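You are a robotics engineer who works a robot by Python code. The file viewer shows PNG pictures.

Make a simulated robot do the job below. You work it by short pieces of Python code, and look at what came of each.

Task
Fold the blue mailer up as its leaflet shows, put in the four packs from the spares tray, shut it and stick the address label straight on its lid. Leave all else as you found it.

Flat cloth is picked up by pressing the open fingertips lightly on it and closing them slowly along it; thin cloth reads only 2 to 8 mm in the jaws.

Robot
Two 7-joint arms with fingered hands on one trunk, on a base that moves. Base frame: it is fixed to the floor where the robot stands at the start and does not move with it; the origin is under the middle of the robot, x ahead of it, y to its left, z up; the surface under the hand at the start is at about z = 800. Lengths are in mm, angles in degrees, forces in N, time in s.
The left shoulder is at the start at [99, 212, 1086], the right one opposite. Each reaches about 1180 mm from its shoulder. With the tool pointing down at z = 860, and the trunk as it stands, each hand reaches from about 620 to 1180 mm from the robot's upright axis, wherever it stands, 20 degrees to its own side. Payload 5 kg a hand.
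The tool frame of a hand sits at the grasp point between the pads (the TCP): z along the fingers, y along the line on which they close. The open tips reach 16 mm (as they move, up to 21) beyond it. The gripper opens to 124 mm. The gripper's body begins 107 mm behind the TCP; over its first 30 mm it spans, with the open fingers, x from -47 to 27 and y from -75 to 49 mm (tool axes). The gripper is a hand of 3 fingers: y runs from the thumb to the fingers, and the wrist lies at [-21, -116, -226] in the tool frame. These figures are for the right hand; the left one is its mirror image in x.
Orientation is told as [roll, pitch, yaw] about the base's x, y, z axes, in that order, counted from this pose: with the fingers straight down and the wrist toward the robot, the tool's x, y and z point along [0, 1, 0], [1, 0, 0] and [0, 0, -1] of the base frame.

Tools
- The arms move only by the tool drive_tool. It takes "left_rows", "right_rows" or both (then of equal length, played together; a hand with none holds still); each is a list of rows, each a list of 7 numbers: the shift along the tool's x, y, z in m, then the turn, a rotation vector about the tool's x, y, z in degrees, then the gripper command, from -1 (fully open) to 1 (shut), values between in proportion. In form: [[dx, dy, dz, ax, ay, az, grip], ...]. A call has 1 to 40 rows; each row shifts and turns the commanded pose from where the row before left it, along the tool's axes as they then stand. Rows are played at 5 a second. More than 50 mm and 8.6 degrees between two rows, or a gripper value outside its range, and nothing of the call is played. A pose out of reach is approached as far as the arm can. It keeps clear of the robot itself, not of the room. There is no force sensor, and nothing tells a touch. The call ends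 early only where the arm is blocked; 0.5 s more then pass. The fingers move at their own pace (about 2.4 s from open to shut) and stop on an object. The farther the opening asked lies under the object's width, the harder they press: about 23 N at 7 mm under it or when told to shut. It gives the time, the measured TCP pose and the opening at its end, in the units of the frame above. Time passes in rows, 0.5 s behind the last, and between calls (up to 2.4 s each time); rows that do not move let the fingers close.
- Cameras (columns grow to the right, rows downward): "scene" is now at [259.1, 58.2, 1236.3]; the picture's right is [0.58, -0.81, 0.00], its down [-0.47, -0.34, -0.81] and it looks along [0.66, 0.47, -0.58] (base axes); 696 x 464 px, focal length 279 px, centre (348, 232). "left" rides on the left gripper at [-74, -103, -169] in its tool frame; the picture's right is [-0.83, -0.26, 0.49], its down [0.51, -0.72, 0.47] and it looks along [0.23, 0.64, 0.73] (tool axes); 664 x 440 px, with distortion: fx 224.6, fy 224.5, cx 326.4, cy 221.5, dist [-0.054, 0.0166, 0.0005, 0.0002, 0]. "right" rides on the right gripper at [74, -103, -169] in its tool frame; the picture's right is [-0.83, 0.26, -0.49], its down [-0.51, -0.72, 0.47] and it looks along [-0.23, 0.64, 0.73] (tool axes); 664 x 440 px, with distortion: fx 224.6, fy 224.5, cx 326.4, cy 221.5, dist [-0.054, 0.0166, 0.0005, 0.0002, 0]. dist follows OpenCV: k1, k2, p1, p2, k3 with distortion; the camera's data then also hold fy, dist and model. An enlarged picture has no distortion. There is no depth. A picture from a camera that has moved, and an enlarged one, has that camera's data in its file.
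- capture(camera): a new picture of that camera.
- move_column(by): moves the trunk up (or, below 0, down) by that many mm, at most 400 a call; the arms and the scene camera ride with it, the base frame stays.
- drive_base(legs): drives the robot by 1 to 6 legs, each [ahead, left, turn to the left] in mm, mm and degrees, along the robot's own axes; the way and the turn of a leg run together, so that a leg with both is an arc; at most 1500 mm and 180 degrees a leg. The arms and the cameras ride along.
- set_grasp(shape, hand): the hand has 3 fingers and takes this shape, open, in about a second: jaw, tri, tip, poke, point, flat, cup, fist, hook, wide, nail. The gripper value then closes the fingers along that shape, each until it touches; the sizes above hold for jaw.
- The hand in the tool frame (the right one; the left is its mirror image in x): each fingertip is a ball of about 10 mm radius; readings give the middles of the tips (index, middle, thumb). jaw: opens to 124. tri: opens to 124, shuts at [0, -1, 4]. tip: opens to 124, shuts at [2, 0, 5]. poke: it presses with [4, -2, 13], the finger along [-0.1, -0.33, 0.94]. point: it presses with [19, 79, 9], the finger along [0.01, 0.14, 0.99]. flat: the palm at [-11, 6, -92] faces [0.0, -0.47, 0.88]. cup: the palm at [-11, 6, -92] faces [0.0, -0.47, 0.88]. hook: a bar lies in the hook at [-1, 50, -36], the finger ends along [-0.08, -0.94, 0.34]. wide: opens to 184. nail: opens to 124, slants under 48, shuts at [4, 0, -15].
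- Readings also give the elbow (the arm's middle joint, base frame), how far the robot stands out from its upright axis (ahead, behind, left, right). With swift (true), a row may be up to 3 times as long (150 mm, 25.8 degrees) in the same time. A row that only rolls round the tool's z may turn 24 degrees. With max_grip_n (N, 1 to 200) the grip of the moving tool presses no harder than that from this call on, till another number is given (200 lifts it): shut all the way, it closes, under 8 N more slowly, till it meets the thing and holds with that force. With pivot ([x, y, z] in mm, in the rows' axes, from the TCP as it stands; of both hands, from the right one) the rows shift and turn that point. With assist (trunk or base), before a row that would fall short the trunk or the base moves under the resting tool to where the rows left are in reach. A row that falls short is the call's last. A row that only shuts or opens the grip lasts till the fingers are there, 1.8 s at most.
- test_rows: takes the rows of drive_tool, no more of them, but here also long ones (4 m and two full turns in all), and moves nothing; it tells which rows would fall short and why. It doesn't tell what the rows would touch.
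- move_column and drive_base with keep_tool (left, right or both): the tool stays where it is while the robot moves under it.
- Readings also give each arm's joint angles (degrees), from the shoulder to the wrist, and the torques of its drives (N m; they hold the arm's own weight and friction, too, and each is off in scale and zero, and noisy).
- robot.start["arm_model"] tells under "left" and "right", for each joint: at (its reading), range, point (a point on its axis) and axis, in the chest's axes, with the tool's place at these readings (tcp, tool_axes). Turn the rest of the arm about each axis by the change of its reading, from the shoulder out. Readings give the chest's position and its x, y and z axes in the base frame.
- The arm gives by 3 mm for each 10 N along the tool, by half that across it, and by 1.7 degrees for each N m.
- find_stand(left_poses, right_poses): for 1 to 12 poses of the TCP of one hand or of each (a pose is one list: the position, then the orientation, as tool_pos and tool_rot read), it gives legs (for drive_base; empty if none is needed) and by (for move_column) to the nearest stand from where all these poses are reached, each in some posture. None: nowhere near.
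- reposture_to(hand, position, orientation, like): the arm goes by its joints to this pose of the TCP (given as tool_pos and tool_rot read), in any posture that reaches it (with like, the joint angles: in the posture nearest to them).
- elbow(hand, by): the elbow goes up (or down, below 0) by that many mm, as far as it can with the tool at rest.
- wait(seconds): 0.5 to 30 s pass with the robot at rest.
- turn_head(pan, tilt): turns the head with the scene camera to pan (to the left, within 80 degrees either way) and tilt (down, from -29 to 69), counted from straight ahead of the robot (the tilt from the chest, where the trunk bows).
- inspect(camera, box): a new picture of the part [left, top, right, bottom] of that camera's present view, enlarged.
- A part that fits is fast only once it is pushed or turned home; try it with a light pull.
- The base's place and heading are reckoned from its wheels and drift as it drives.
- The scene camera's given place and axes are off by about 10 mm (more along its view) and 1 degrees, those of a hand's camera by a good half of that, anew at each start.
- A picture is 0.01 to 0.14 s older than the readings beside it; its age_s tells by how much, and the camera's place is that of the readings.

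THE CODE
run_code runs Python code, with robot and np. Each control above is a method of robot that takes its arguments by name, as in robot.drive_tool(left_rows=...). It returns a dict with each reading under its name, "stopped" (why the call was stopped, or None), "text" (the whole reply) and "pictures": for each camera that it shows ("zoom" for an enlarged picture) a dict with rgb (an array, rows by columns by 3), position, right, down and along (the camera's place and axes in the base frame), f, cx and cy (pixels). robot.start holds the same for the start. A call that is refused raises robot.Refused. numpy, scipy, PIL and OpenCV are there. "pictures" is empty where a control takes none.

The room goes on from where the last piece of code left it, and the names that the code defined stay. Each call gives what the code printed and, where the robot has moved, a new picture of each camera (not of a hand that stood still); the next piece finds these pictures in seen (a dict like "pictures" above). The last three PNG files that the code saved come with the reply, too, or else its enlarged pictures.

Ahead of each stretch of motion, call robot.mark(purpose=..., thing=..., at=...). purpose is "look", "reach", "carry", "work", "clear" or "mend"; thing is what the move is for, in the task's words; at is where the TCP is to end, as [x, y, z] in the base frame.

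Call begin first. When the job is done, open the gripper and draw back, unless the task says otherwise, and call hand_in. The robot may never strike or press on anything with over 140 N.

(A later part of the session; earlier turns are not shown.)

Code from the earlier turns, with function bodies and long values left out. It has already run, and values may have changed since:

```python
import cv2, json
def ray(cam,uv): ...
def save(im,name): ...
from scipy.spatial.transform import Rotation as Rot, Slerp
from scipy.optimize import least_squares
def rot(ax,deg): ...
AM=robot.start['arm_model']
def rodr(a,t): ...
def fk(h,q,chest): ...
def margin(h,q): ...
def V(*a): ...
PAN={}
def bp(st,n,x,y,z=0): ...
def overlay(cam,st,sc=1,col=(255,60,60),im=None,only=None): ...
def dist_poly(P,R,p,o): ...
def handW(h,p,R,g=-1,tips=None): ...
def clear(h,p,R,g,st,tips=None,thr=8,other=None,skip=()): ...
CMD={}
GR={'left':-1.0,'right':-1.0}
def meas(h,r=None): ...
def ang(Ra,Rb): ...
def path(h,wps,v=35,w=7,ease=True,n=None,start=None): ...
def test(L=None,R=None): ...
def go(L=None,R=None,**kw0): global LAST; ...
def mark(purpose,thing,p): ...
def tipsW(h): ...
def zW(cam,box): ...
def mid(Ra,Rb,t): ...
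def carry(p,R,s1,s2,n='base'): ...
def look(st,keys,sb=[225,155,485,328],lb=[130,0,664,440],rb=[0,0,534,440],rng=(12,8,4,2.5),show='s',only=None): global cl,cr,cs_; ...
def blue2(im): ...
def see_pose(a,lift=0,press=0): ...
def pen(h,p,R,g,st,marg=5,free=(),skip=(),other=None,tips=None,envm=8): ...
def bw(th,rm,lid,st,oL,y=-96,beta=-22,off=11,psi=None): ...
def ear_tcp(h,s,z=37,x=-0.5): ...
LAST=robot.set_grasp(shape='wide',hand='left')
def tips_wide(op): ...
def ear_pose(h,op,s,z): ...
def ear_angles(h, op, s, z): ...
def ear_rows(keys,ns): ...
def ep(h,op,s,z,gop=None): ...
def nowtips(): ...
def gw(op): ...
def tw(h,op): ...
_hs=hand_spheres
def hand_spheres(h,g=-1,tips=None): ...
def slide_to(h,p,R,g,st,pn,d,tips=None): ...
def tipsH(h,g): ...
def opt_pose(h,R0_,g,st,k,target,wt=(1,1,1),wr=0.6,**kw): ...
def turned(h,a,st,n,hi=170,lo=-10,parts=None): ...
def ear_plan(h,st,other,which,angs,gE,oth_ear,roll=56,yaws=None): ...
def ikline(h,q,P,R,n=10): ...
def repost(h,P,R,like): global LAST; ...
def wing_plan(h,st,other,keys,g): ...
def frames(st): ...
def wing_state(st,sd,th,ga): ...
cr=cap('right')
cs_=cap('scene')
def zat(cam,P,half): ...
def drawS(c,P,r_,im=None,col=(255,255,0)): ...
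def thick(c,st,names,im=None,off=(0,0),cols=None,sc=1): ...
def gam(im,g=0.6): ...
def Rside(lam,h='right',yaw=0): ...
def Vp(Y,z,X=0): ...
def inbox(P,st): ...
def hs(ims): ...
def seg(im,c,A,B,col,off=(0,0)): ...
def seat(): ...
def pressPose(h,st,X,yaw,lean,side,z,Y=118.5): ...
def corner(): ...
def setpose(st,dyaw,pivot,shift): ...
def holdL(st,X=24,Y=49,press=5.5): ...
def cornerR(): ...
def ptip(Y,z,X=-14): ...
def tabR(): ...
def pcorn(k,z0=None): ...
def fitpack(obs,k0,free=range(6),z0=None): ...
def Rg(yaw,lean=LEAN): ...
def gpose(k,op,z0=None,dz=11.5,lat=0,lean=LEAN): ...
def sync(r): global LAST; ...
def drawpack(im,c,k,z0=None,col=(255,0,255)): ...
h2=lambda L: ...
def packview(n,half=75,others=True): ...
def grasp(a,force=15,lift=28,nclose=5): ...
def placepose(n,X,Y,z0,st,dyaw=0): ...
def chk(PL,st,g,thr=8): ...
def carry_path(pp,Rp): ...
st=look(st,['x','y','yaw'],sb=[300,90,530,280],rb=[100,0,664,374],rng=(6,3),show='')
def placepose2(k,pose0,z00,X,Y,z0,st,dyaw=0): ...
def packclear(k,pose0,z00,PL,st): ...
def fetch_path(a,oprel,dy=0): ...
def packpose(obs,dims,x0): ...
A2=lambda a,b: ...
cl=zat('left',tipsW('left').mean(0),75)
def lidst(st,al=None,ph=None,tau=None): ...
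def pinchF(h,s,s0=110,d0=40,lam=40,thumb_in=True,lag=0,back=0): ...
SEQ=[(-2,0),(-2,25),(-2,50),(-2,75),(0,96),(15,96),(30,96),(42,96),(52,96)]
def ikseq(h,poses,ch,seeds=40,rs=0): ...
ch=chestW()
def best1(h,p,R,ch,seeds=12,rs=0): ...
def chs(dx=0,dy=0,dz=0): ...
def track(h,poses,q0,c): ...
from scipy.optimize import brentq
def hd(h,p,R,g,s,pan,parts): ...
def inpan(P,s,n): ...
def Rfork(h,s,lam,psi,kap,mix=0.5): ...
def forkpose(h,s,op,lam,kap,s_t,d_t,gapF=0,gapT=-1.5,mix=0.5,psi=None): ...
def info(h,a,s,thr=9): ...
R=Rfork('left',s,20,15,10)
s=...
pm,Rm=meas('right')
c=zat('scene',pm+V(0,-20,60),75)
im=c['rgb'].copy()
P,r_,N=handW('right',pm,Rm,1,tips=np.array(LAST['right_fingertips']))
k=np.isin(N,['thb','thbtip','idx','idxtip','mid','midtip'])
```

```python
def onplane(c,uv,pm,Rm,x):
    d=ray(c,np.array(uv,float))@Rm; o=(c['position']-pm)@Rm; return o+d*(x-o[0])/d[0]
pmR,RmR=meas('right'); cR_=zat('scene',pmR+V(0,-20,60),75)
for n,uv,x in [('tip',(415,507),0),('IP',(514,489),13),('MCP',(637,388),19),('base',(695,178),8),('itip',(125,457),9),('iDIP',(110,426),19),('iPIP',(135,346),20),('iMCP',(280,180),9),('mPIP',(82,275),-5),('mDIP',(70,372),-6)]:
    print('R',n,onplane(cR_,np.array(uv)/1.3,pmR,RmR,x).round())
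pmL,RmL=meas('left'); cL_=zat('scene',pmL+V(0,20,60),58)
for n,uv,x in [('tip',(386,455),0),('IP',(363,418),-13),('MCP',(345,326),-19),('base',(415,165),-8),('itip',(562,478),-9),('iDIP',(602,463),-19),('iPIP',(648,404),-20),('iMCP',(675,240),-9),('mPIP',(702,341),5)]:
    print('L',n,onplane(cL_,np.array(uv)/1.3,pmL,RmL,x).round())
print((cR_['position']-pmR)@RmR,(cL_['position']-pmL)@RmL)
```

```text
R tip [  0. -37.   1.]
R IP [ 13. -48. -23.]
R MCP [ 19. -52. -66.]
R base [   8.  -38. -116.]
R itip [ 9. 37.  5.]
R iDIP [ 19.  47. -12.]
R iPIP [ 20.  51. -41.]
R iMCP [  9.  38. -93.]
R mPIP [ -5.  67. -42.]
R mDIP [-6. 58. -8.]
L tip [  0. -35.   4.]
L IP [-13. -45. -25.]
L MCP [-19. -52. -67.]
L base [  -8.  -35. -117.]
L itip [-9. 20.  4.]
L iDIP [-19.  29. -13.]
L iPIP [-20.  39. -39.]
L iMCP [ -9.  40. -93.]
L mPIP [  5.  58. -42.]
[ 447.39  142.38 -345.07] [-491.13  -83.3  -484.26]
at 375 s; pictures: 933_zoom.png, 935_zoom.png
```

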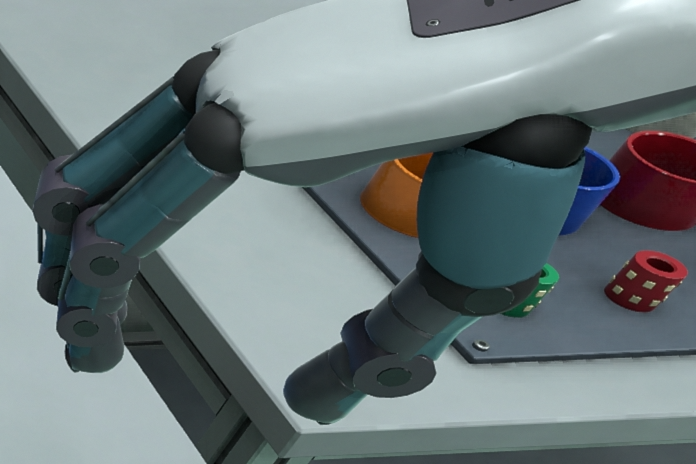

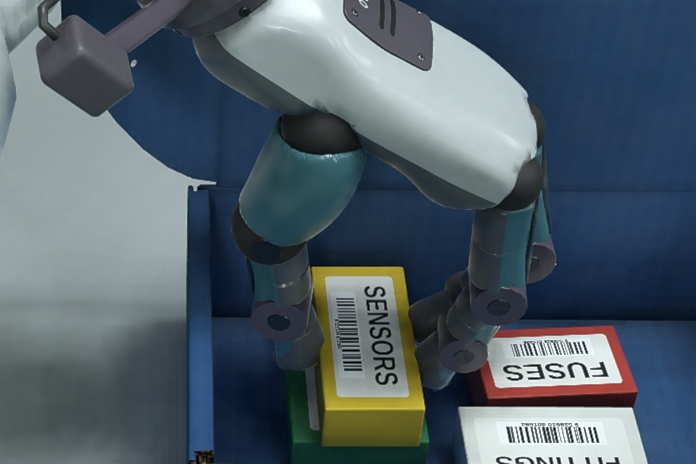

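```python
_hs_old=_hs
CHN={'idx':([(9,38,-93),(9,51,-41),(9,47,-12),(9,37,5)],[11,11.5,10.5,9.5]),'mid':([(-16,42,-97),(-16,67,-42),(-16,56,-9),(-16,37,5)],[11,11.5,10.5,9.5]),'thb':([(8,-36,-117),(6,-44,-90),(4,-53,-66),(2,-48,-23),(0,-38,3)],[17,22,15.5,12,9.7])}
def _hs(h,g=-1,tips=None):
    T=np.array(tips,float).copy()
    if h=='left': T[:,0]*=-1
    S=[];N=[]
    for k,(nm,(pts,rr)) in enumerate(CHN.items()):
        pts=np.array(pts,float); a=pts[-1]-pts[0]; b=T[k]-pts[0]
        ax=np.cross(a,b); sn=np.linalg.norm(ax); Rr=rodr(ax/sn,np.arctan2(sn,a@b)) if sn>1e-6 else np.eye(3)
        pts=pts[0]+(pts-pts[0])@Rr.T*np.linalg.norm(b)/np.linalg.norm(a)
        for i in range(len(pts)-1):
            for t in np.linspace(0,1,6,endpoint=False): S.append(np.r_[pts[i]*(1-t)+pts[i+1]*t,rr[i]*(1-t)+rr[i+1]*t]); N.append(nm)
        S.append(np.r_[pts[-1],rr[-1]]); N.append(nm+'tip')
    for t in np.linspace(0,1,6):
        for x in (-19,-5,9): S.append([x,28-88*t,-108-47*t,19+4*t]); N.append('palm')
    for c,r_,nm in [((-15,-78,-175),38,'flange'),((-21,-97,-200),42,'flange'),((-21,-116,-226),55,'wrist'),((74,-103,-169),24,'cam'),((45,-95,-172),20,'cam')]: S.append(list(c)+[r_]); N.append(nm)
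    S=np.array(S,float)
    if h=='left': S[:,0]*=-1
    return S,np.array(N)
for kap in (8,18):
  print('kap',kap)
  for al,ph,op,lam,s_t,d_t in [(-2,0,66,18,114,53),(-2,20,62,18,113,52),(-2,45,56,20,110,50),(-2,70,50,22,106,48),(-1,96,48,24,102,46),(25,96,48,30,102,46),(50,96,48,34,102,46)]:
    s=lidst(st,al,ph); a,ps,dl=forkpose('left',s,op,lam,kap,s_t,d_t,gapF=0 if ph<60 else 3,gapT=-0.5); print(al,ph,round(ps),round(dl,1),a[0].round(),*info('left',a,s))
```

```text
kap 8
-2 0 25 -14.5 [ 29. 114. 996.] thb [114.0, 53.0, -15.0] mid [123.0, 82.0, 10.0] ['midtip-lid:-0.5', 'thb-flL:-0.5']
-2 20 12 -13.1 [ 19. 113. 997.] thb [113.0, 52.0, -13.0] mid [124.0, 83.0, 10.0] ['midtip-lid:-0.5', 'thb-flL:-0.5']
-2 45 -4 -11.2 [  7. 106. 996.] thb [110.0, 50.0, -11.0] mid [124.0, 81.0, 10.0] ['midtip-lid:-0.5', 'mid-tuck:6.6', 'thb-flL:-0.5']
-2 70 -14 -10.7 [ -3.  93. 993.] thb [106.0, 48.0, -11.0] mid [122.0, 75.0, 13.0] ['midtip-lid:2.5', 'mid-tuck:7.1', 'thbtip-flL:-0.5']
-1 96 -20 -10.7 [ -8.  75. 989.] thb [102.0, 46.0, -11.0] mid [120.0, 59.0, 13.0] ['mid-lid:1.8', 'mid-tuck:6.5', 'thbtip-flL:-0.5']
25 96 -22 -10.7 [-54.  78. 961.] thb [102.0, 46.0, -11.0] mid [122.0, 60.0, 13.0] ['midtip-lid:2.5', 'mid-tuck:7.7', 'thbtip-flL:-0.5']
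50 96 -24 -10.6 [-82.  79. 919.] thb [102.0, 46.0, -11.0] mid [124.0, 61.0, 13.0] ['midtip-lid:2.5', 'mid-tuck:8.0', 'thbtip-flL:-0.5']
kap 18
-2 0 22 -14.1 [  30.  115. 1003.] thb [114.0, 53.0, -14.0] mid [138.0, 85.0, 10.0] ['midtip-lid:-0.5', 'mid-tuck:6.3', 'thb-flL:-0.5']
-2 20 9 -12.1 [  19.  115. 1004.] thb [113.0, 52.0, -12.0] mid [139.0, 86.0, 10.0] ['midtip-lid:-0.5', 'mid-tuck:4.4', 'thb-flL:-0.5']
-2 45 -8 -10.6 [   7.  107. 1002.] thb [110.0, 50.0, -11.0] mid [137.0, 84.0, 10.0] ['midtip-lid:-0.5', 'mid-tuck:2.5', 'thbtip-flL:-0.5']
-2 70 -18 -10.7 [ -2.  95. 998.] thb [106.0, 48.0, -11.0] mid [133.0, 79.0, 13.0] ['midtip-lid:2.5', 'mid-tuck:3.5', 'thbtip-flL:-0.5']
-1 96 -25 -10.7 [ -8.  77. 994.] thb [102.0, 46.0, -11.0] mid [130.0, 64.0, 13.0] ['mid-lid:2.1', 'mid-tuck:2.8', 'thbtip-flL:-0.5']
25 96 -29 -10.7 [-56.  80. 966.] thb [102.0, 46.0, -11.0] mid [133.0, 65.0, 13.0] ['midtip-lid:2.5', 'mid-tuck:3.3', 'thbtip-flL:-0.5']
50 96 -31 -10.6 [-87.  82. 922.] thb [102.0, 46.0, -11.0] mid [135.0, 66.0, 13.0] ['midtip-lid:2.5', 'mid-tuck:3.7', 'thbtip-flL:-0.5']
at 375 s; pictures: none, as the robot has not moved
```

```python
st=look(st,['x','y','yaw','lid','tuck','flL','flR','B'],sb=[300,90,530,280],show='s')
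OPF=50
def fpar(al,ph):
    lam=np.interp(ph,[0,45,96],[18,22,28])+np.interp(al,[0,50],[0,8]); s_t=np.interp(ph,[0,20,96],[115,114,103]); d_t=np.interp(ph,[0,96],[53,46]); gF=np.interp(ph,[0,50,80],[0,0,4])
    return dict(op=OPF,lam=lam,kap=8,s_t=s_t,d_t=d_t,gapF=gF,gapT=-0.5)
def fpose(h,st,al,ph,**kw):
    k=fpar(al,ph); k.update(kw); return forkpose(h,lidst(st,al,ph),**k)
SEQ=[(-2,0),(-2,25),(-2,50),(-2,75),(-1,96),(15,96),(30,96),(42,96),(50,96)]
FP={h:[fpose(h,st,a,f) for a,f in SEQ] for h in ('left','right')}
for i,(al,ph) in enumerate(SEQ):
    s=lidst(st,al,ph); a=FP['left'][i][0]; b=FP['right'][i][0]
    print(al,ph,round(FP['left'][i][1]),a[0].round(),b[0].round(),info('left',a,s)[1::2],clear('left',*a,s,thr=9,other=handW('right',*b)),[c for c in clear('left',*a,s,thr=60,other=handW('right',*b)) if 'other' in c])
for h in ('left','right'):
    P=[(a[0],a[1]) for a,_,_ in FP[h]]; Q,E=track(h,P,LAST[h+'_joint angles'],ch); print(h,E.round(1),[round(margin(h,q)) for q in Q],Q[0].round(),Q[4].round(),Q[-1].round())
Q,E=track('right',P,[70,25,-40,105,30,-85,30],ch); print('right alt',E.round(1),[round(margin(h,q)) for q in Q],Q[0].round(),Q[4].round(),Q[-1].round())
```

```text
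{'x': -61.4, 'y': -8.6, 'yaw': -3.2, 'lid': 3.3, 'tuck': -3.5, 'flL': 1.9, 'flR': 0.9, 'B': 85.3} n 583 med 0.81
-2 0 30 [ 29. 123. 996.] [  13. -149.  996.] ([115.0, 53.0, -13.0], [122.0, 98.0, 10.0]) ['midtip-lid:-0.5', 'thb-flL:-0.5'] []
-2 25 10 [ 15. 118. 997.] [   1. -143.  997.] ([113.0, 51.0, -12.0], [124.0, 93.0, 10.0]) ['midtip-lid:-0.5', 'thb-flL:-0.5'] []
-2 50 -7 [  4. 106. 995.] [  -9. -130.  995.] ([110.0, 49.0, -11.0], [125.0, 85.0, 10.0]) ['midtip-lid:-0.5', 'mid-tuck:6.3', 'thb-flL:-0.5'] []
-2 75 -16 [ -5.  90. 993.] [ -16. -113.  993.] ([106.0, 48.0, -11.0], [124.0, 72.0, 14.0]) ['midtip-lid:2.8', 'mid-tuck:7.8', 'thbtip-flL:-0.5'] []
-1 96 -20 [-10.  74. 990.] [-19. -96. 990.] ([103.0, 46.0, -11.0], [122.0, 57.0, 14.0]) ['midtip-lid:3.5', 'mid-tuck:8.7', 'thbtip-flL:-0.5'] ['mid-otherhand:37.5']
15 96 -21 [-40.  76. 975.] [-49. -95. 975.] ([103.0, 46.0, -11.0], [124.0, 57.0, 14.0]) ['midtip-lid:3.5', 'mid-tuck:8.9', 'thbtip-flL:-0.5'] ['mid-otherhand:37.5']
30 96 -22 [-63.  77. 955.] [-72. -93. 955.] ([103.0, 46.0, -11.0], [125.0, 58.0, 14.0]) ['midtip-lid:3.5', 'thbtip-flL:-0.5'] ['mid-otherhand:37.5']
42 96 -23 [-77.  78. 934.] [-87. -93. 934.] ([103.0, 46.0, -11.0], [126.0, 58.0, 14.0]) ['midtip-lid:3.5', 'thbtip-flL:-0.5'] ['mid-otherhand:37.4']
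50 96 -23 [-84.  78. 919.] [-94. -92. 919.] ([103.0, 46.0, -11.0], [126.0, 58.0, 14.0]) ['midtip-lid:3.5', 'thbtip-flL:-0.5'] ['mid-otherhand:37.4']
left 0.0 [27, 40, 46, 40, 37, 25, 19, 19, 22] [102.  24. -53.  75. 102. -88. -81.] [ 91.  30. -52. 107.  57. -64. -18.] [ 47.  26. -42. 122. -21. -21. -22.]
right 0.0 [31, 49, 48, 40, 32, 23, 18, 18, 21] [120.  49. -85.  72. -49.  84.  76.] [123.  65. -94. 108. -83.  34. 140.] [  29.   50.  -16.  123. -134.   -1.  110.]
right alt 0.0 [20, 37, 48, 40, 36, 24, 18, 18, 21] [104.  45. -55.  72. 114. -95. -97.] [ 92.  60. -54. 108.  86. -50. -39.] [ 29.  49. -16. 123.  18.   1. -43.]
at 375 s; pictures: v_s.png
```

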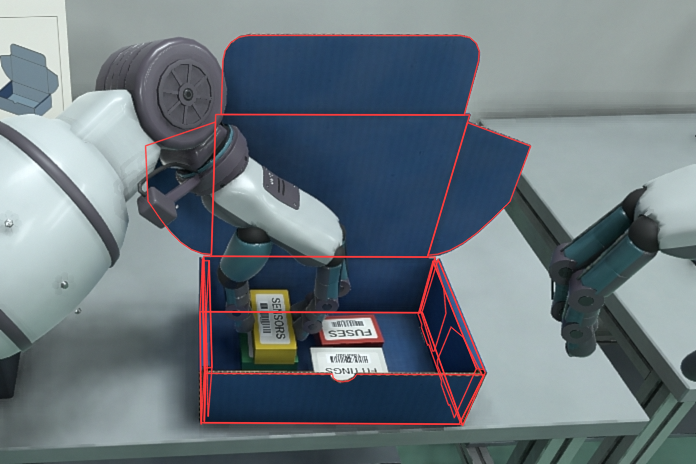

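```python
al0=st['lid']+st['B']-90; s0=lidst(st,al0,0); s0['tuck']=st['tuck']
PRE={h:fpose(h,st,al0,0,gapT=6,gapF=4)[0] for h in ('left','right')}
eY=frames(st)['base'][0][:,1]; gF_=gw(OPF)
OV={h:(PRE[h][0]+V(-1,0,33)+eY*(8 if h=='left' else -8),PRE[h][1],gF_) for h in PRE}
p,R=CMD['left']; g=gw(52); p1=p+V(0,4,0)
AL=[(p+V(0,2,0),R,g),(p1,R,g)]
o=OV['left']
B_=path('left',[(p1+V(0,0,35),R,g),(V(-42,55,935),mid(R,o[1],0.12),g),(V(-22,100,1010),mid(R,o[1],0.55),gF_),(o[0]+V(-14,-2,4),mid(R,o[1],0.9),gF_),(o[0]+V(0,-2,-8),o[1],gF_),PRE['left']],v=26,w=7,start=(p1,R,g))
AL+=B_
p,R=CMD['right']; o=OV['right']
AR=path('right',[(V(-120,-178,1015),mid(R,o[1],0.45),gF_),(o[0]+V(-16,2,6),mid(R,o[1],0.9),gF_),(o[0]+V(0,2,-8),o[1],gF_),PRE['right']],n=len(AL))
print(len(AL),ang(R,o[1]))
def chk2(AL,AR,sts,thr=6,sub=2):
    pl=[(CMD['left'][0],CMD['left'][1],GR['left'])]+list(AL or []); pr=[(CMD['right'][0],CMD['right'][1],GR['right'])]+list(AR or [])
    n=max(len(pl),len(pr)); pl+=[pl[-1]]*(n-len(pl)); pr+=[pr[-1]]*(n-len(pr))
    for i in range(1,n):
        s=sts[i-1] if isinstance(sts,list) else sts
        for t in (np.arange(1,sub+1)/sub if not isinstance(sts,list) else [1.0]):
            f=lambda P:(P[i-1][0]*(1-t)+P[i][0]*t,mid(P[i-1][1],P[i][1],t),min(P[i][2],1))
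            a,b=f(pl),f(pr); c1=clear('left',*a,s,thr=thr,other=handW('right',*b)); c2=clear('right',*b,s,thr=thr)
            if c1 or c2: print(round(i-1+t,1),'L',c1,'R',c2)
chk2(AL,AR,s0,thr=7)
idx=list(range(2,len(AL),2))+[len(AL)-1]
TL=[AL[i] for i in idx]+[a for a,_,_ in FP['left']]; TR=[AR[i] for i in idx]+[a for a,_,_ in FP['right']]
test(L=TL,R=TR)
```

```text
15 67.3414294247092
0.5 L ['thb-sL:6.6', 'thb-iL:6.6'] R []
1.0 L ['thb-sL:5.6', 'thb-iL:5.6'] R []
1.5 L ['thb-sL:4.6', 'thb-iL:4.6'] R []
2.0 L ['thb-sL:3.6', 'thb-iL:3.6'] R []
2.5 L ['thb-sL:5.0', 'thb-iL:5.0'] R []
3.0 L ['thb-sL:6.0', 'thb-iL:6.0'] R []
13.5 L ['midtip-lid:5.9', 'thbtip-flL:6.7'] R ['midtip-lid:6.0', 'thbtip-flR:7.0']
14.0 L ['midtip-lid:4.0', 'midtip-flL:5.7'] R ['midtip-lid:3.9', 'midtip-flR:5.5']
14.5 L ['midtip-lid:3.8', 'midtip-flL:6.2'] R ['midtip-lid:3.7', 'midtip-flR:6.2']
15.0 L ['midtip-lid:3.5', 'thb-flL:6.0'] R ['midtip-lid:3.5', 'thb-flR:6.0']
every row is in reach
left fingertips at the last pose, as now bent (base frame): [[623.0, 199.0, 917.0], [623.0, 207.0, 940.0], [613.0, 251.0, 906.0]]
right fingertips at the last pose, as now bent (base frame): [[642.0, 88.0, 922.0], [645.0, 79.0, 946.0], [653.0, 15.0, 904.0]]
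at 375 s; pictures: scene
```

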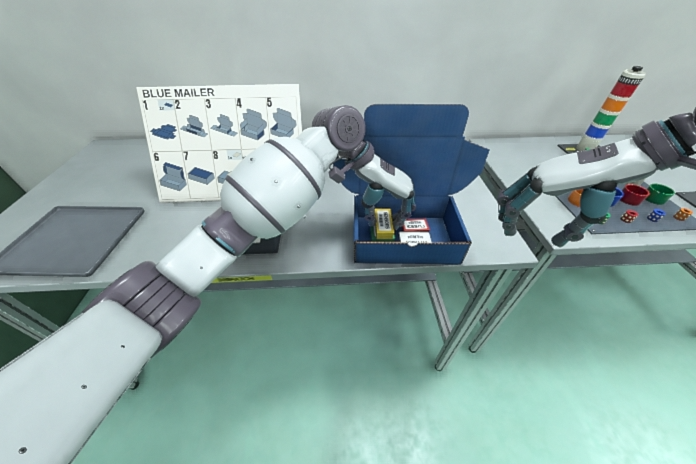

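```python
p,R=CMD['left']; g=gw(53); p1=p+V(0,2.5,0); o=OV['left']
AL=[(p+V(0,1.5,0),R,g),(p1,R,g)]+path('left',[(p1+V(0,0,35),R,g),(V(-42,53,935),mid(R,o[1],0.12),g),(V(-22,100,1010),mid(R,o[1],0.55),gF_),(o[0]+V(-14,-2,4),mid(R,o[1],0.9),gF_),(o[0]+V(-1,-2,-8),o[1],gF_),PRE['left']],v=22,w=7,start=(p1,R,g))
p,R=CMD['right']; o=OV['right']
AR=path('right',[(V(-120,-178,1015),mid(R,o[1],0.45),gF_),(o[0]+V(-16,2,6),mid(R,o[1],0.9),gF_),(o[0]+V(-1,2,-8),o[1],gF_),PRE['right']],n=len(AL))
mark('reach','lid side flaps of the blue mailer',PRE['left'][0])
go(L=AL,R=AR)
def tipinfo(s):
    for h in ('left','right'):
        T=tipsW(h); print(h,'thb',inpan(T[2],s,'flL' if h=='left' else 'flR').round(1),'fingers',inpan(T[:2],s,'lid').round(1).tolist())
def views(s,sb=[300,90,530,280],half=110,pts=None):
    ims=[]
    for h in ('left','right'):
        c=zat(h,tipsW(h).mean(0) if pts is None else pts,half); im=overlay(c,s); drawS(c,tipsW(h),np.full(3,9.5),im); ims.append(im)
    save(hs(ims),'a.png'); c=zW('scene',sb); im=overlay(c,s); save(hs([c['rgb'],im]),'b.png')
st=look(st,['x','y','yaw','lid','tuck','flL','flR'],sb=[300,90,530,280],show='')
tipinfo(st); views(st)
```

```text
t 378.7
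left W [ 27.  126.5 995.6] err [-2.1  0.6  0.5] aerr 0.1 open 50.7 tips [[-7.7, 35.0, 5.5], [15.8, 35.3, 4.7], [-0.2, -36.4, 3.5]] 
   q [97.0, 17.1, -40.1, 71.9, 92.6, -101.0, -88.3] tq [60.27, 1.56, 13.83, 9.37, 0.98, 0.61, 0.34] elb [-266.  468. 1025.]
right W [  14.8 -150.6  994.8] err [ 1.3  1.8 -0.3] aerr 0.2 open 50.0 tips [[8.8, 35.1, 4.5], [-16.4, 35.3, 4.5], [-0.4, -35.3, 4.0]] 
   q [123.5, 46.9, -91.3, 68.7, -45.8, 87.7, 66.3] tq [62.61, 0.13, 17.37, 1.71, 0.99, -0.31, -0.13] elb [-379. -396. 1201.]
{'x': -60.3, 'y': -9.4, 'yaw': -3.2, 'lid': 2.1, 'tuck': -0.2, 'flL': 0.8, 'flR': 3.2} n 428 med 0.66
left thb [115.5  55.1 -14.5] fingers [[111.8, 117.2, 37.2], [120.8, 103.0, 20.8]]
right thb [114.8  49.3 -19.7] fingers [[111.6, -114.2, 34.9], [120.4, -98.9, 17.0]]
at 379 s; pictures: scene, right, left, a.png, b.png
```

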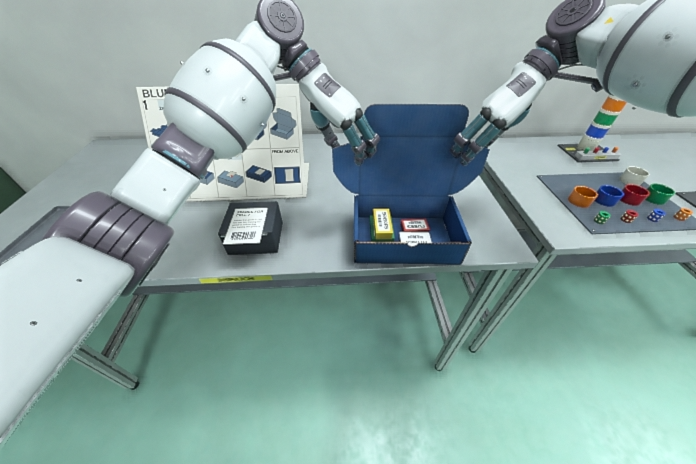

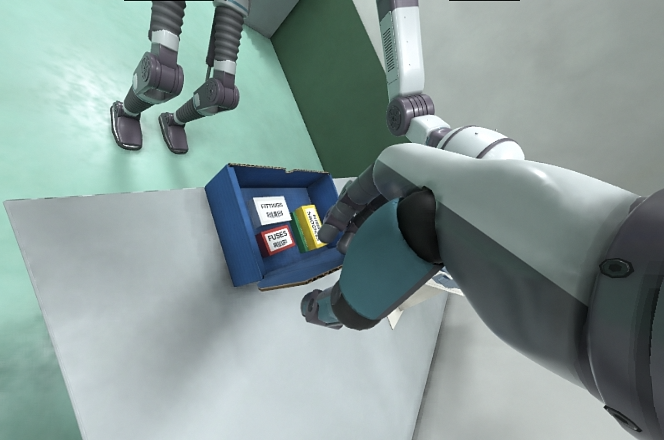

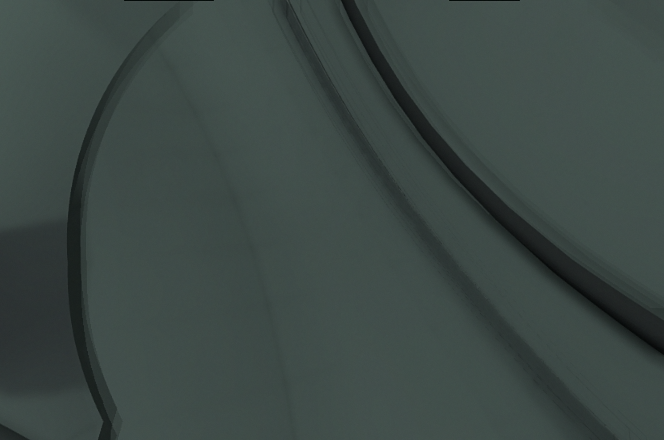

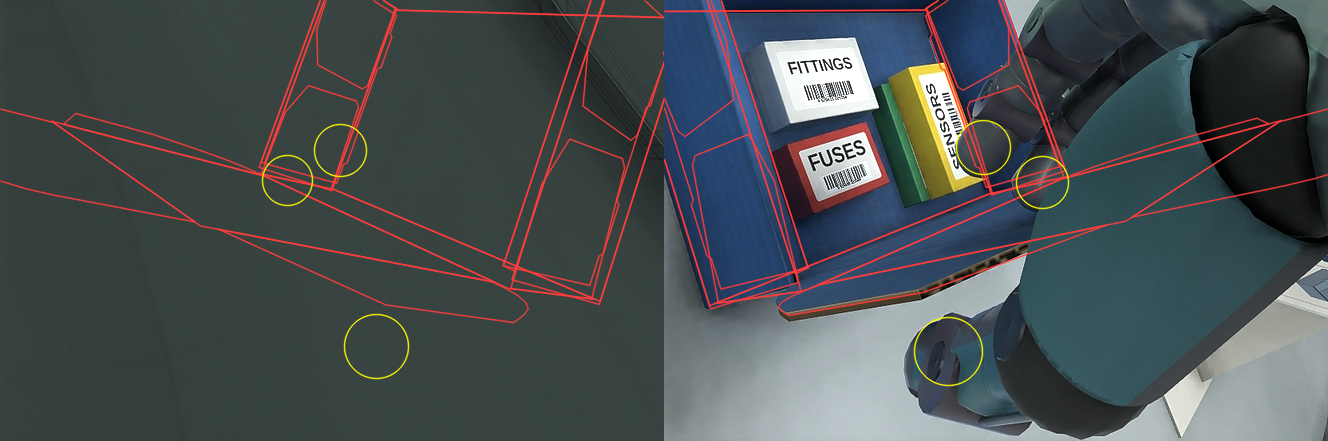

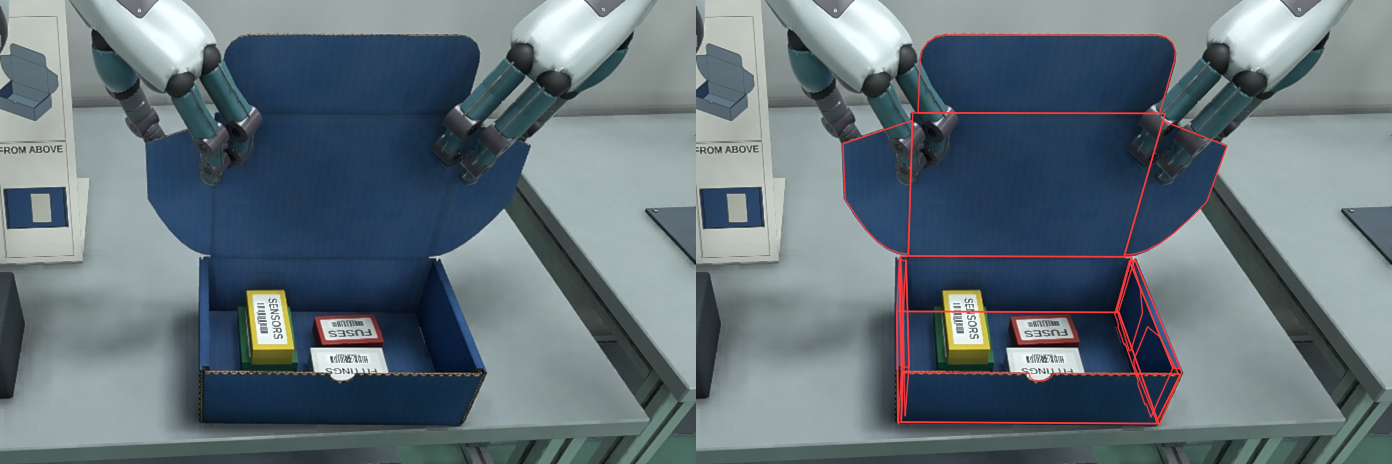

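```python
st.update(x=-60.8,y=-9.0,yaw=-3.3)
OFF={'left':V(1.2,-0.4,-0.3),'right':V(-0.8,-1.0,0.2)}
phs=[0,5,13,22,32,42,52,62,71,79,86,92,96]
sts=[lidst(st,-2.2+1.2*f/96,f) for f in phs]
SW={h:[(a[0]+OFF[h],a[1],a[2]) for a in [fpose(h,st,-2.2+1.2*f/96,f)[0] for f in phs]] for h in ('left','right')}
for h in SW:
    P=[(CMD[h][0],CMD[h][1])]+[(a[0],a[1]) for a in SW[h]]; print(h,[round(ang(a[1],b[1]),1) for a,b in zip(P[:-1],P[1:])])
```

```text
left [np.float64(8.4), np.float64(4.0), np.float64(6.4), np.float64(6.9), np.float64(7.3), np.float64(7.0), np.float64(6.3), np.float64(4.1), np.float64(2.9), np.float64(1.9), np.float64(1.7), np.float64(1.2), np.float64(0.6)]
right [np.float64(8.6), np.float64(4.0), np.float64(6.4), np.float64(6.9), np.float64(7.3), np.float64(7.0), np.float64(6.3), np.float64(4.1), np.float64(2.9), np.float64(1.9), np.float64(1.7), np.float64(1.2), np.float64(0.6)]
at 379 s; pictures: none, as the robot has not moved
```

```python
for h in SW:
    SW[h]=[((CMD[h][0]+SW[h][0][0])/2,mid(CMD[h][1],SW[h][0][1],0.5),gF_)]+SW[h]
mark('work','lid side flaps of the blue mailer',SW['left'][-1][0])
go(L=SW['left'],R=SW['right'])
st=lidst(st,-1,96)
st=look(st,['x','y','yaw','lid','tuck','flL','flR'],sb=[300,90,530,280],show='')
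tipinfo(st); views(st)
```

```text
t 382.1
left W [ -7.7  72.7 990.4] err [ 0.  -0.3  0.9] aerr 0.3 open 50.1 tips [[-7.7, 35.0, 5.5], [14.5, 35.0, 5.2], [-0.4, -35.0, 2.0]] 
   q [82.6, 22.2, -39.8, 107.0, 51.9, -73.0, -25.0] tq [49.17, 0.28, 13.91, 8.55, 0.35, 1.4, 0.51] elb [-326.  511.  925.]
right W [-21.1 -98.1 989.7] err [-1.6 -0.3 -0.3] aerr 0.2 open 49.4 tips [[9.3, 34.2, 5.2], [-16.2, 33.9, 5.0], [-0.5, -36.7, 3.3]] 
   q [131.7, 64.1, -104.3, 108.4, -80.1, 30.2, 139.7] tq [45.0, -2.49, 17.26, 1.47, 0.3, -2.9, 0.06] elb [-501. -483. 1218.]
{'x': -59.8, 'y': -8.1, 'yaw': -3.7, 'lid': 6.8, 'tuck': -6.7, 'flL': 96.7, 'flR': 93.2} n 828 med 0.79
left thb [107.1  42.1  -9.4] fingers [[114.4, 48.2, 28.0], [123.4, 55.6, 9.1]]
right thb [105.4  43.3 -12.2] fingers [[113.2, -51.7, 32.8], [123.4, -60.2, 10.9]]
at 382 s; pictures: scene, right, left, a.png, b.png
```

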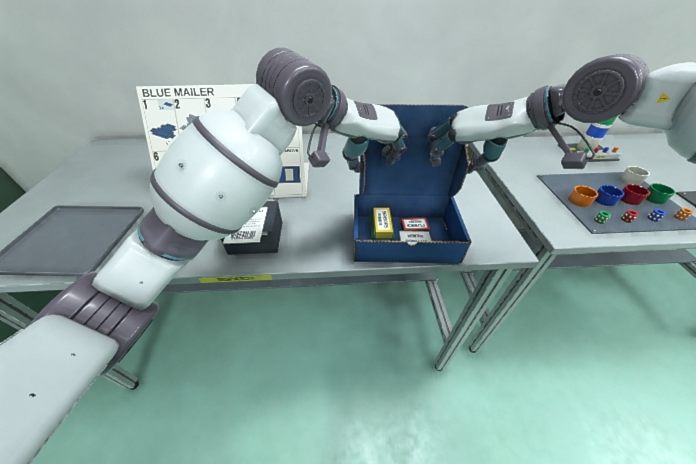

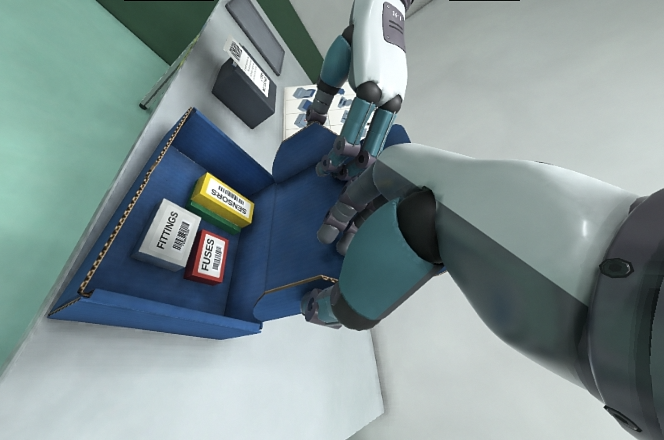

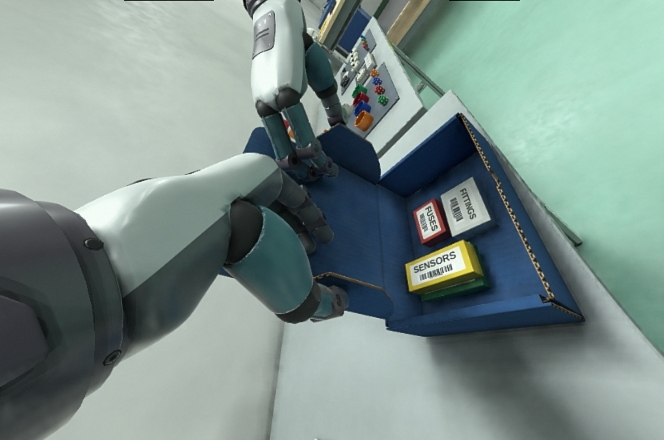

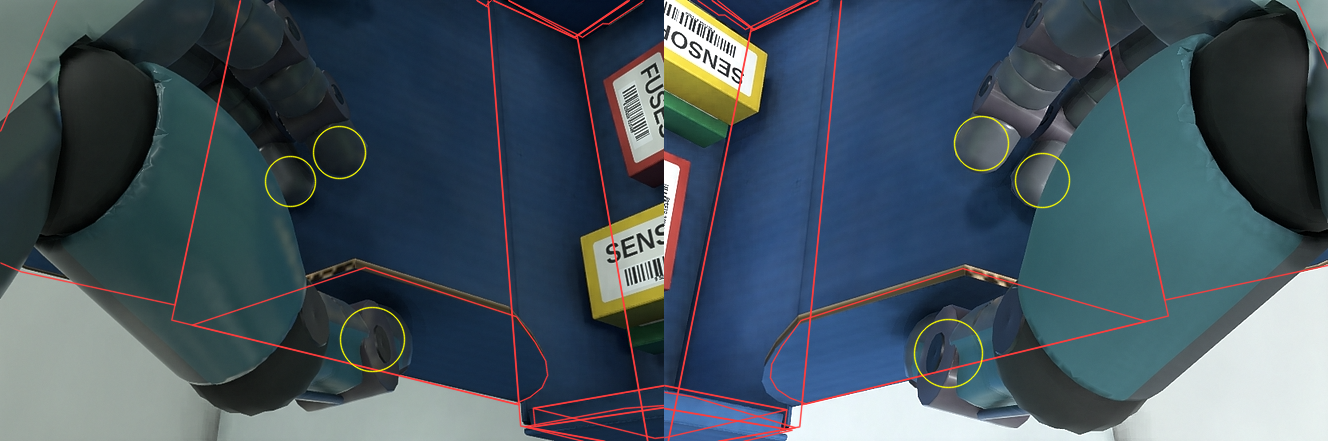

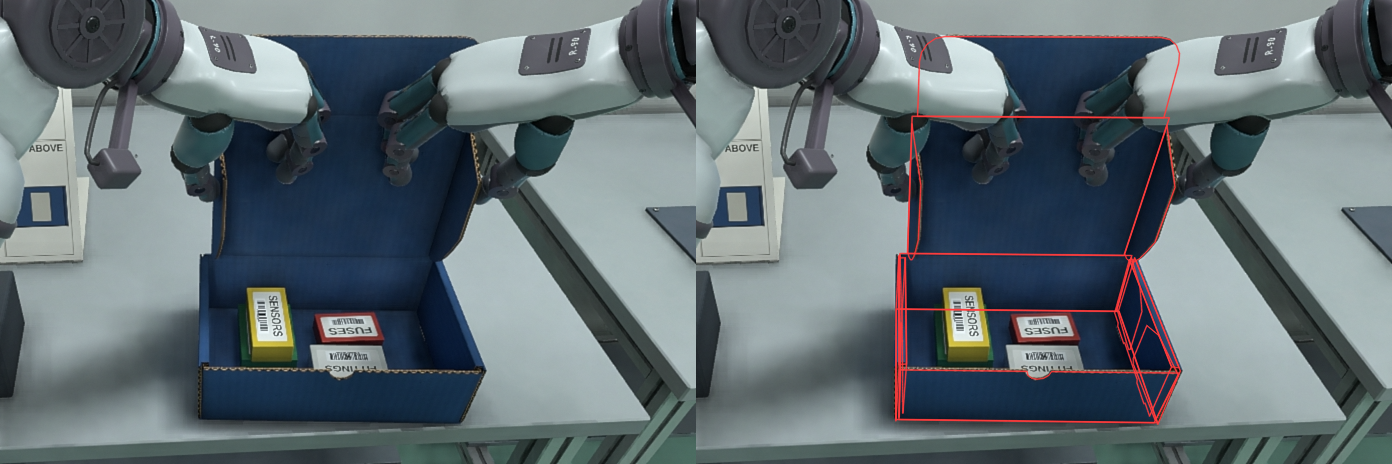

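```python
s=dict(st); s['tuck']=-1; s['lid']=5
s=look(s,['x','y','yaw','lid','flL','flR','B','F','pit'],sb=[300,90,530,280],lb=[230,90,610,380],rb=[30,90,410,380],show='')
tipinfo(s)
save(hs([overlay(cl,s),overlay(cr,s)]),'a.png'); save(overlay(cs_,s),'b.png')
```

```text
{'x': -59.8, 'y': -8.1, 'yaw': -3.7, 'lid': 1.7, 'flL': 96.8, 'flR': 93.3, 'B': 88.4, 'F': 86.8, 'pit': 0.4} n 835 med 0.81
left thb [105.6  43.1  -9.6] fingers [[113.5, 48.2, 29.4], [123.3, 55.6, 10.9]]
right thb [103.9  44.2 -12.3] fingers [[112.1, -51.7, 34.1], [123.2, -60.2, 12.7]]
at 382 s; pictures: a.png, b.png
```

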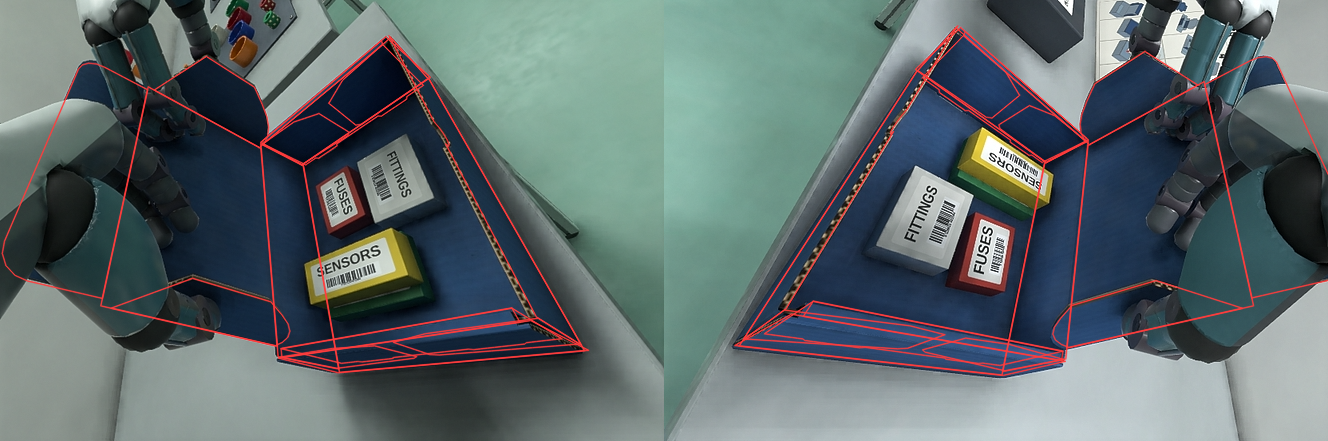

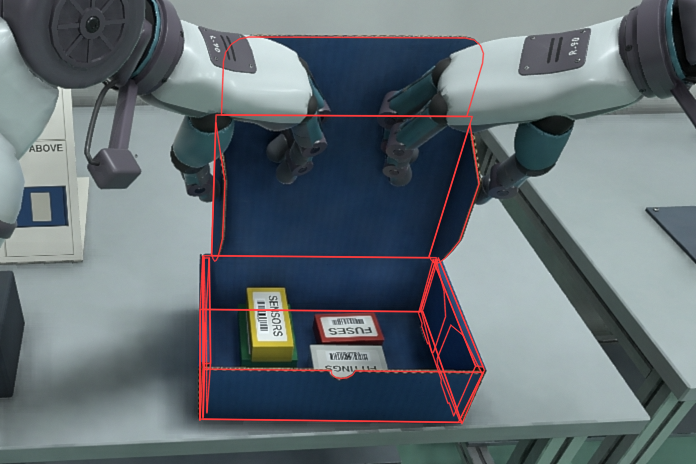

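```python
st=dict(s); s1=dict(s); a_now=s1['lid']+s1['B']-90
def dragpose(h,al,t):
    s2=dict(s1); s2['pit']=s1['pit']*(1-min(1,3*t)); s2['B']=s1['B']; s2['lid']=al+90-s2['B']
    p,R=carry(*CMD[h],s1,s2,'lid'); Tt=tipsH(h,gF_)[2]; c=p+R@Tt; eY=frames(s2)['lid'][0][:,1]
    R2=rot(eY,-7*t)@R; p2=c-R2@Tt+eY*(1.0 if h=='right' else 0)*min(1,4*t)
    return (p2,R2,gF_),s2
als=[2.5,7,13,19.5,26,32.5,39,45,49,51.5]
DG={h:[dragpose(h,al,al/51.5)[0] for al in als] for h in ('left','right')}; sts=[dragpose('left',al,al/51.5)[1] for al in als]
chk2(DG['left'],DG['right'],sts,thr=3); print(clear('left',*DG['left'][-1],sts[-1],thr=22))
test(L=DG['left'],R=DG['right'])
```

```text
1.0 L ['midtip-lid:-1.2', 'thbtip-flL:-1.4'] R ['midtip-lid:-0.0', 'thbtip-flR:-1.4']
2.0 L ['midtip-lid:-1.0', 'thbtip-flL:-1.4'] R ['midtip-lid:0.2', 'thbtip-flR:-1.7']
3.0 L ['midtip-lid:-0.7', 'thbtip-flL:-1.4'] R ['midtip-lid:0.5', 'thbtip-flR:-2.2']
4.0 L ['midtip-lid:-0.4', 'thbtip-flL:-1.4'] R ['midtip-lid:0.8', 'thbtip-flR:-2.2']
5.0 L ['midtip-lid:-0.1', 'thbtip-flL:-1.4'] R ['midtip-lid:1.1', 'thbtip-flR:-2.2']
6.0 L ['midtip-lid:0.3', 'thbtip-flL:-1.4'] R ['midtip-lid:1.4', 'thbtip-flR:-2.2']
7.0 L ['midtip-lid:0.6', 'thbtip-flL:-1.4'] R ['midtip-lid:1.8', 'thbtip-flR:-2.2']
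8.0 L ['midtip-lid:0.9', 'thbtip-flL:-1.4'] R ['midtip-lid:2.1', 'thbtip-flR:-2.2']
9.0 L ['midtip-lid:1.1', 'thbtip-flL:-1.4'] R ['midtip-lid:2.3', 'thbtip-flR:-2.2']
10.0 L ['midtip-lid:1.3', 'thbtip-flL:-1.4'] R ['midtip-lid:2.4', 'thbtip-flR:-2.2']
['thb-F:13.1', 'midtip-lid:1.3', 'mid-tuck:7.2', 'thb-eFL:15.3', 'thbtip-flL:-1.4', 'thb-oL:12.5', 'thb-sL:12.8', 'thb-iL:15.5']
every row is in reach
left fingertips at the last pose, as now bent (base frame): [[622.0, 183.0, 923.0], [623.0, 191.0, 944.0], [612.0, 251.0, 907.0]]
right fingertips at the last pose, as now bent (base frame): [[638.0, 85.0, 920.0], [641.0, 78.0, 944.0], [650.0, 18.0, 907.0]]
at 382 s; pictures: scene
```

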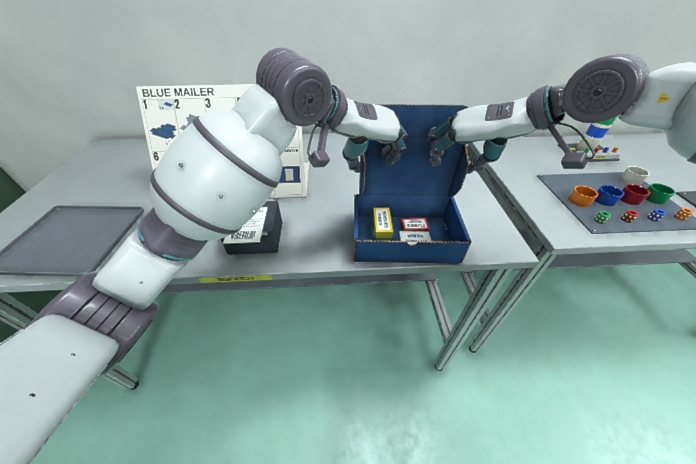

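```python
als=[1.8,5,9,13.5,18,22.5,27,31.5,36,40,44,47.5,50,51.5]
DG={h:[dragpose(h,al,al/51.5)[0] for al in als] for h in ('left','right')}; sE=dragpose('left',51.5,1)[1]
mark('work','lid of the blue mailer',DG['left'][-1][0])
go(L=DG['left'],R=DG['right'])
s=look(sE,['x','y','yaw','lid','flL','flR','B','tuck'],sb=[300,110,530,290],lb=[230,90,610,380],rb=[30,90,410,380],show='')
tipinfo(s)
save(hs([overlay(cl,s),overlay(cr,s)]),'a.png'); save(hs([cs_['rgb'],overlay(cs_,s)]),'b.png')
```

```text
t 386.4
left W [-87.8  78.5 918.6] err [-2.   0.5 -0.5] aerr 0.1 open 50.1 tips [[-7.7, 35.0, 5.5], [15.7, 34.9, 5.0], [0.4, -35.5, 4.2]] 
   q [45.5, 25.5, -39.5, 122.3, -7.5, -18.9, -36.7] tq [28.84, 4.3, 10.57, 15.03, -0.21, 1.37, 0.36] elb [-558.  545.  760.]
right W [-99.8 -92.6 918.1] err [-2.1 -0.9 -0.7] aerr 0.3 open 49.4 tips [[9.3, 34.2, 5.2], [-16.2, 33.9, 5.0], [1.4, -35.1, 3.2]] 
   q [30.1, 52.6, -17.3, 123.4, -165.0, -1.5, 141.5] tq [25.9, 17.72, 14.04, 13.97, -0.02, -2.41, -0.26] elb [-705. -432.  883.]
{'x': -62.4, 'y': -7.5, 'yaw': -3.6, 'lid': 56.0, 'flL': 91.3, 'flR': 98.8, 'B': 86.5, 'tuck': -54.3} n 214 med 0.94
left thb [104.9  41.4  -6.2] fingers [[115.7, 48.4, 30.1], [128.2, 56.2, 11.9]]
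right thb [105.8  42.4 -14.3] fingers [[115.3, -51.6, 33.4], [128.7, -59.9, 13.3]]
at 386 s; pictures: scene, right, left, a.png, b.png
```

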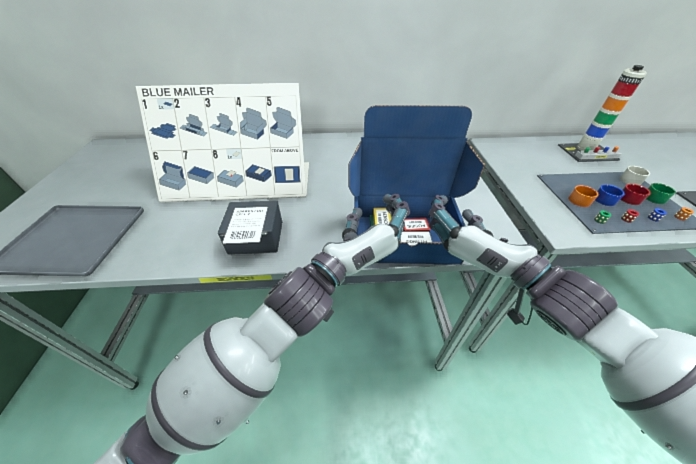

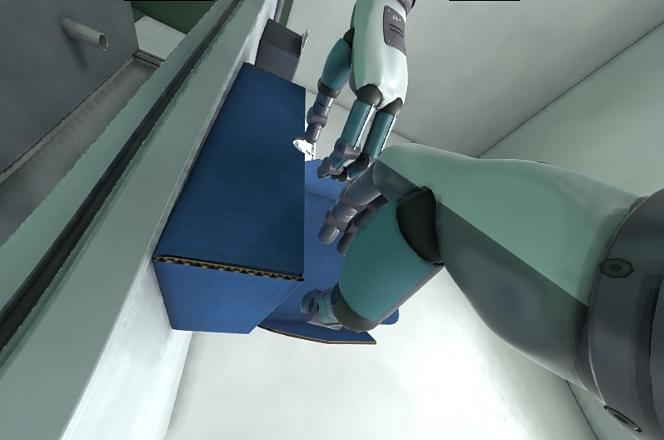

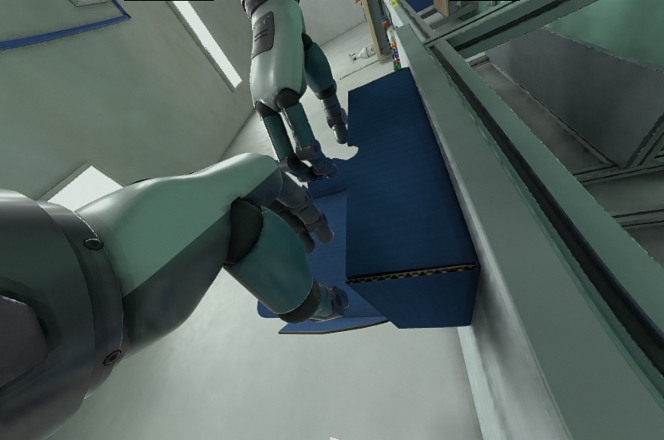

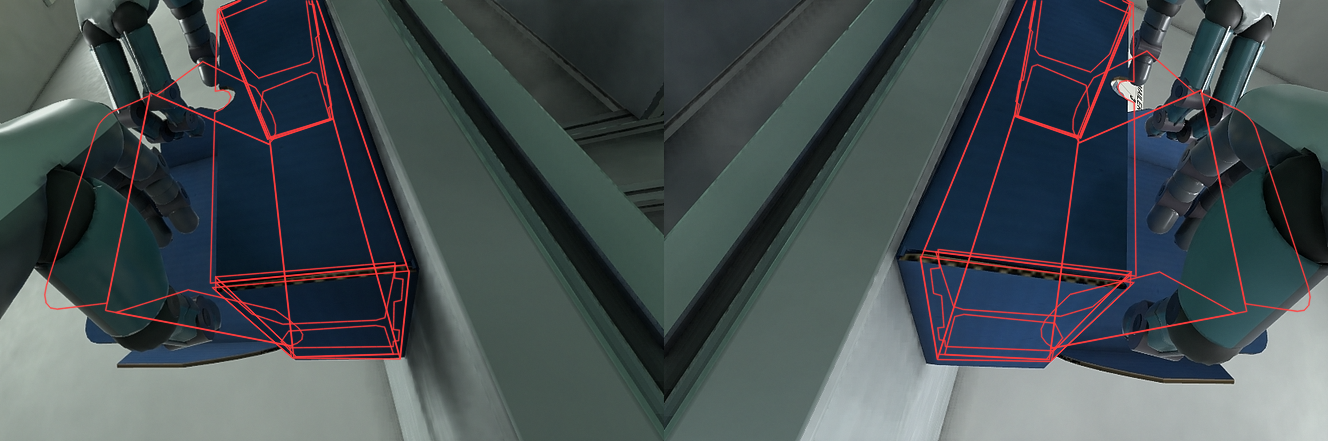

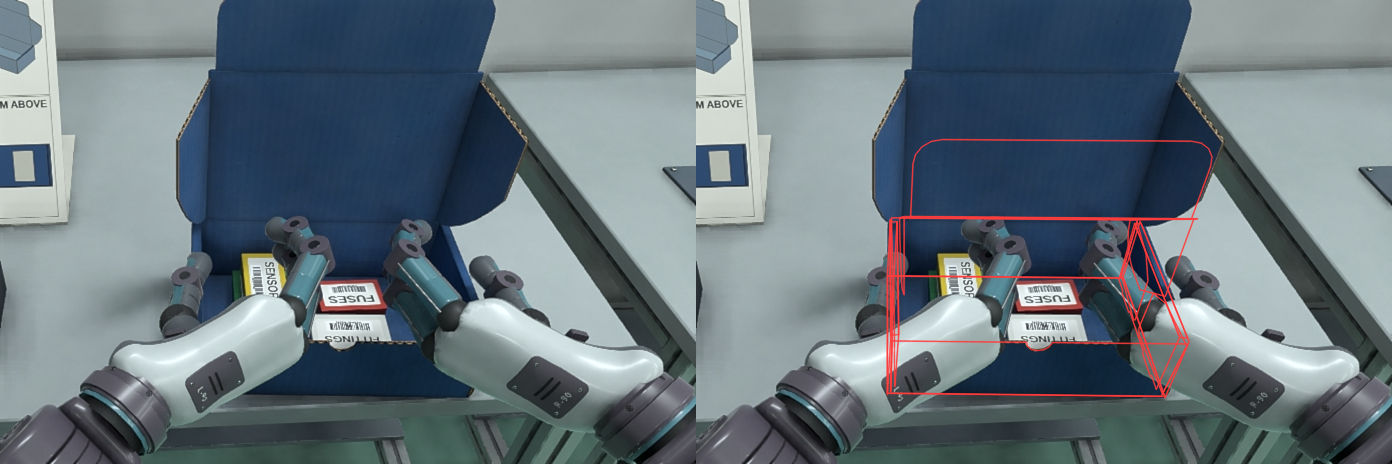

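```python
s=dict(st); s.update(x=-66,y=-9,yaw=-4,lid=7,B=85.5,pit=0,flL=60,flR=60,tuck=-1)
s=look(s,['x','y','yaw','lid','flL','flR','B','tuck'],sb=[300,90,530,280],lb=[230,40,610,380],rb=[30,40,410,380],rng=(16,12,8,4,2.5),show='')
save(hs([overlay(cl,s),overlay(cr,s)]),'a.png'); save(hs([cs_['rgb'],overlay(cs_,s)]),'b.png')
c1=zat('scene',bp(s,'lid',151.2,112,0),22); c2=zat('scene',bp(s,'lid',151.2,-112,0),22); save(hs([c1['rgb'],c2['rgb']]),'c.png')
```

```text
{'x': -62.5, 'y': -8.1, 'yaw': -3.8, 'lid': 4.6, 'flL': 67.0, 'flR': 63.1, 'B': 87.1, 'tuck': -3.0} n 391 med 0.65
at 386 s; pictures: a.png, b.png, c.png
```

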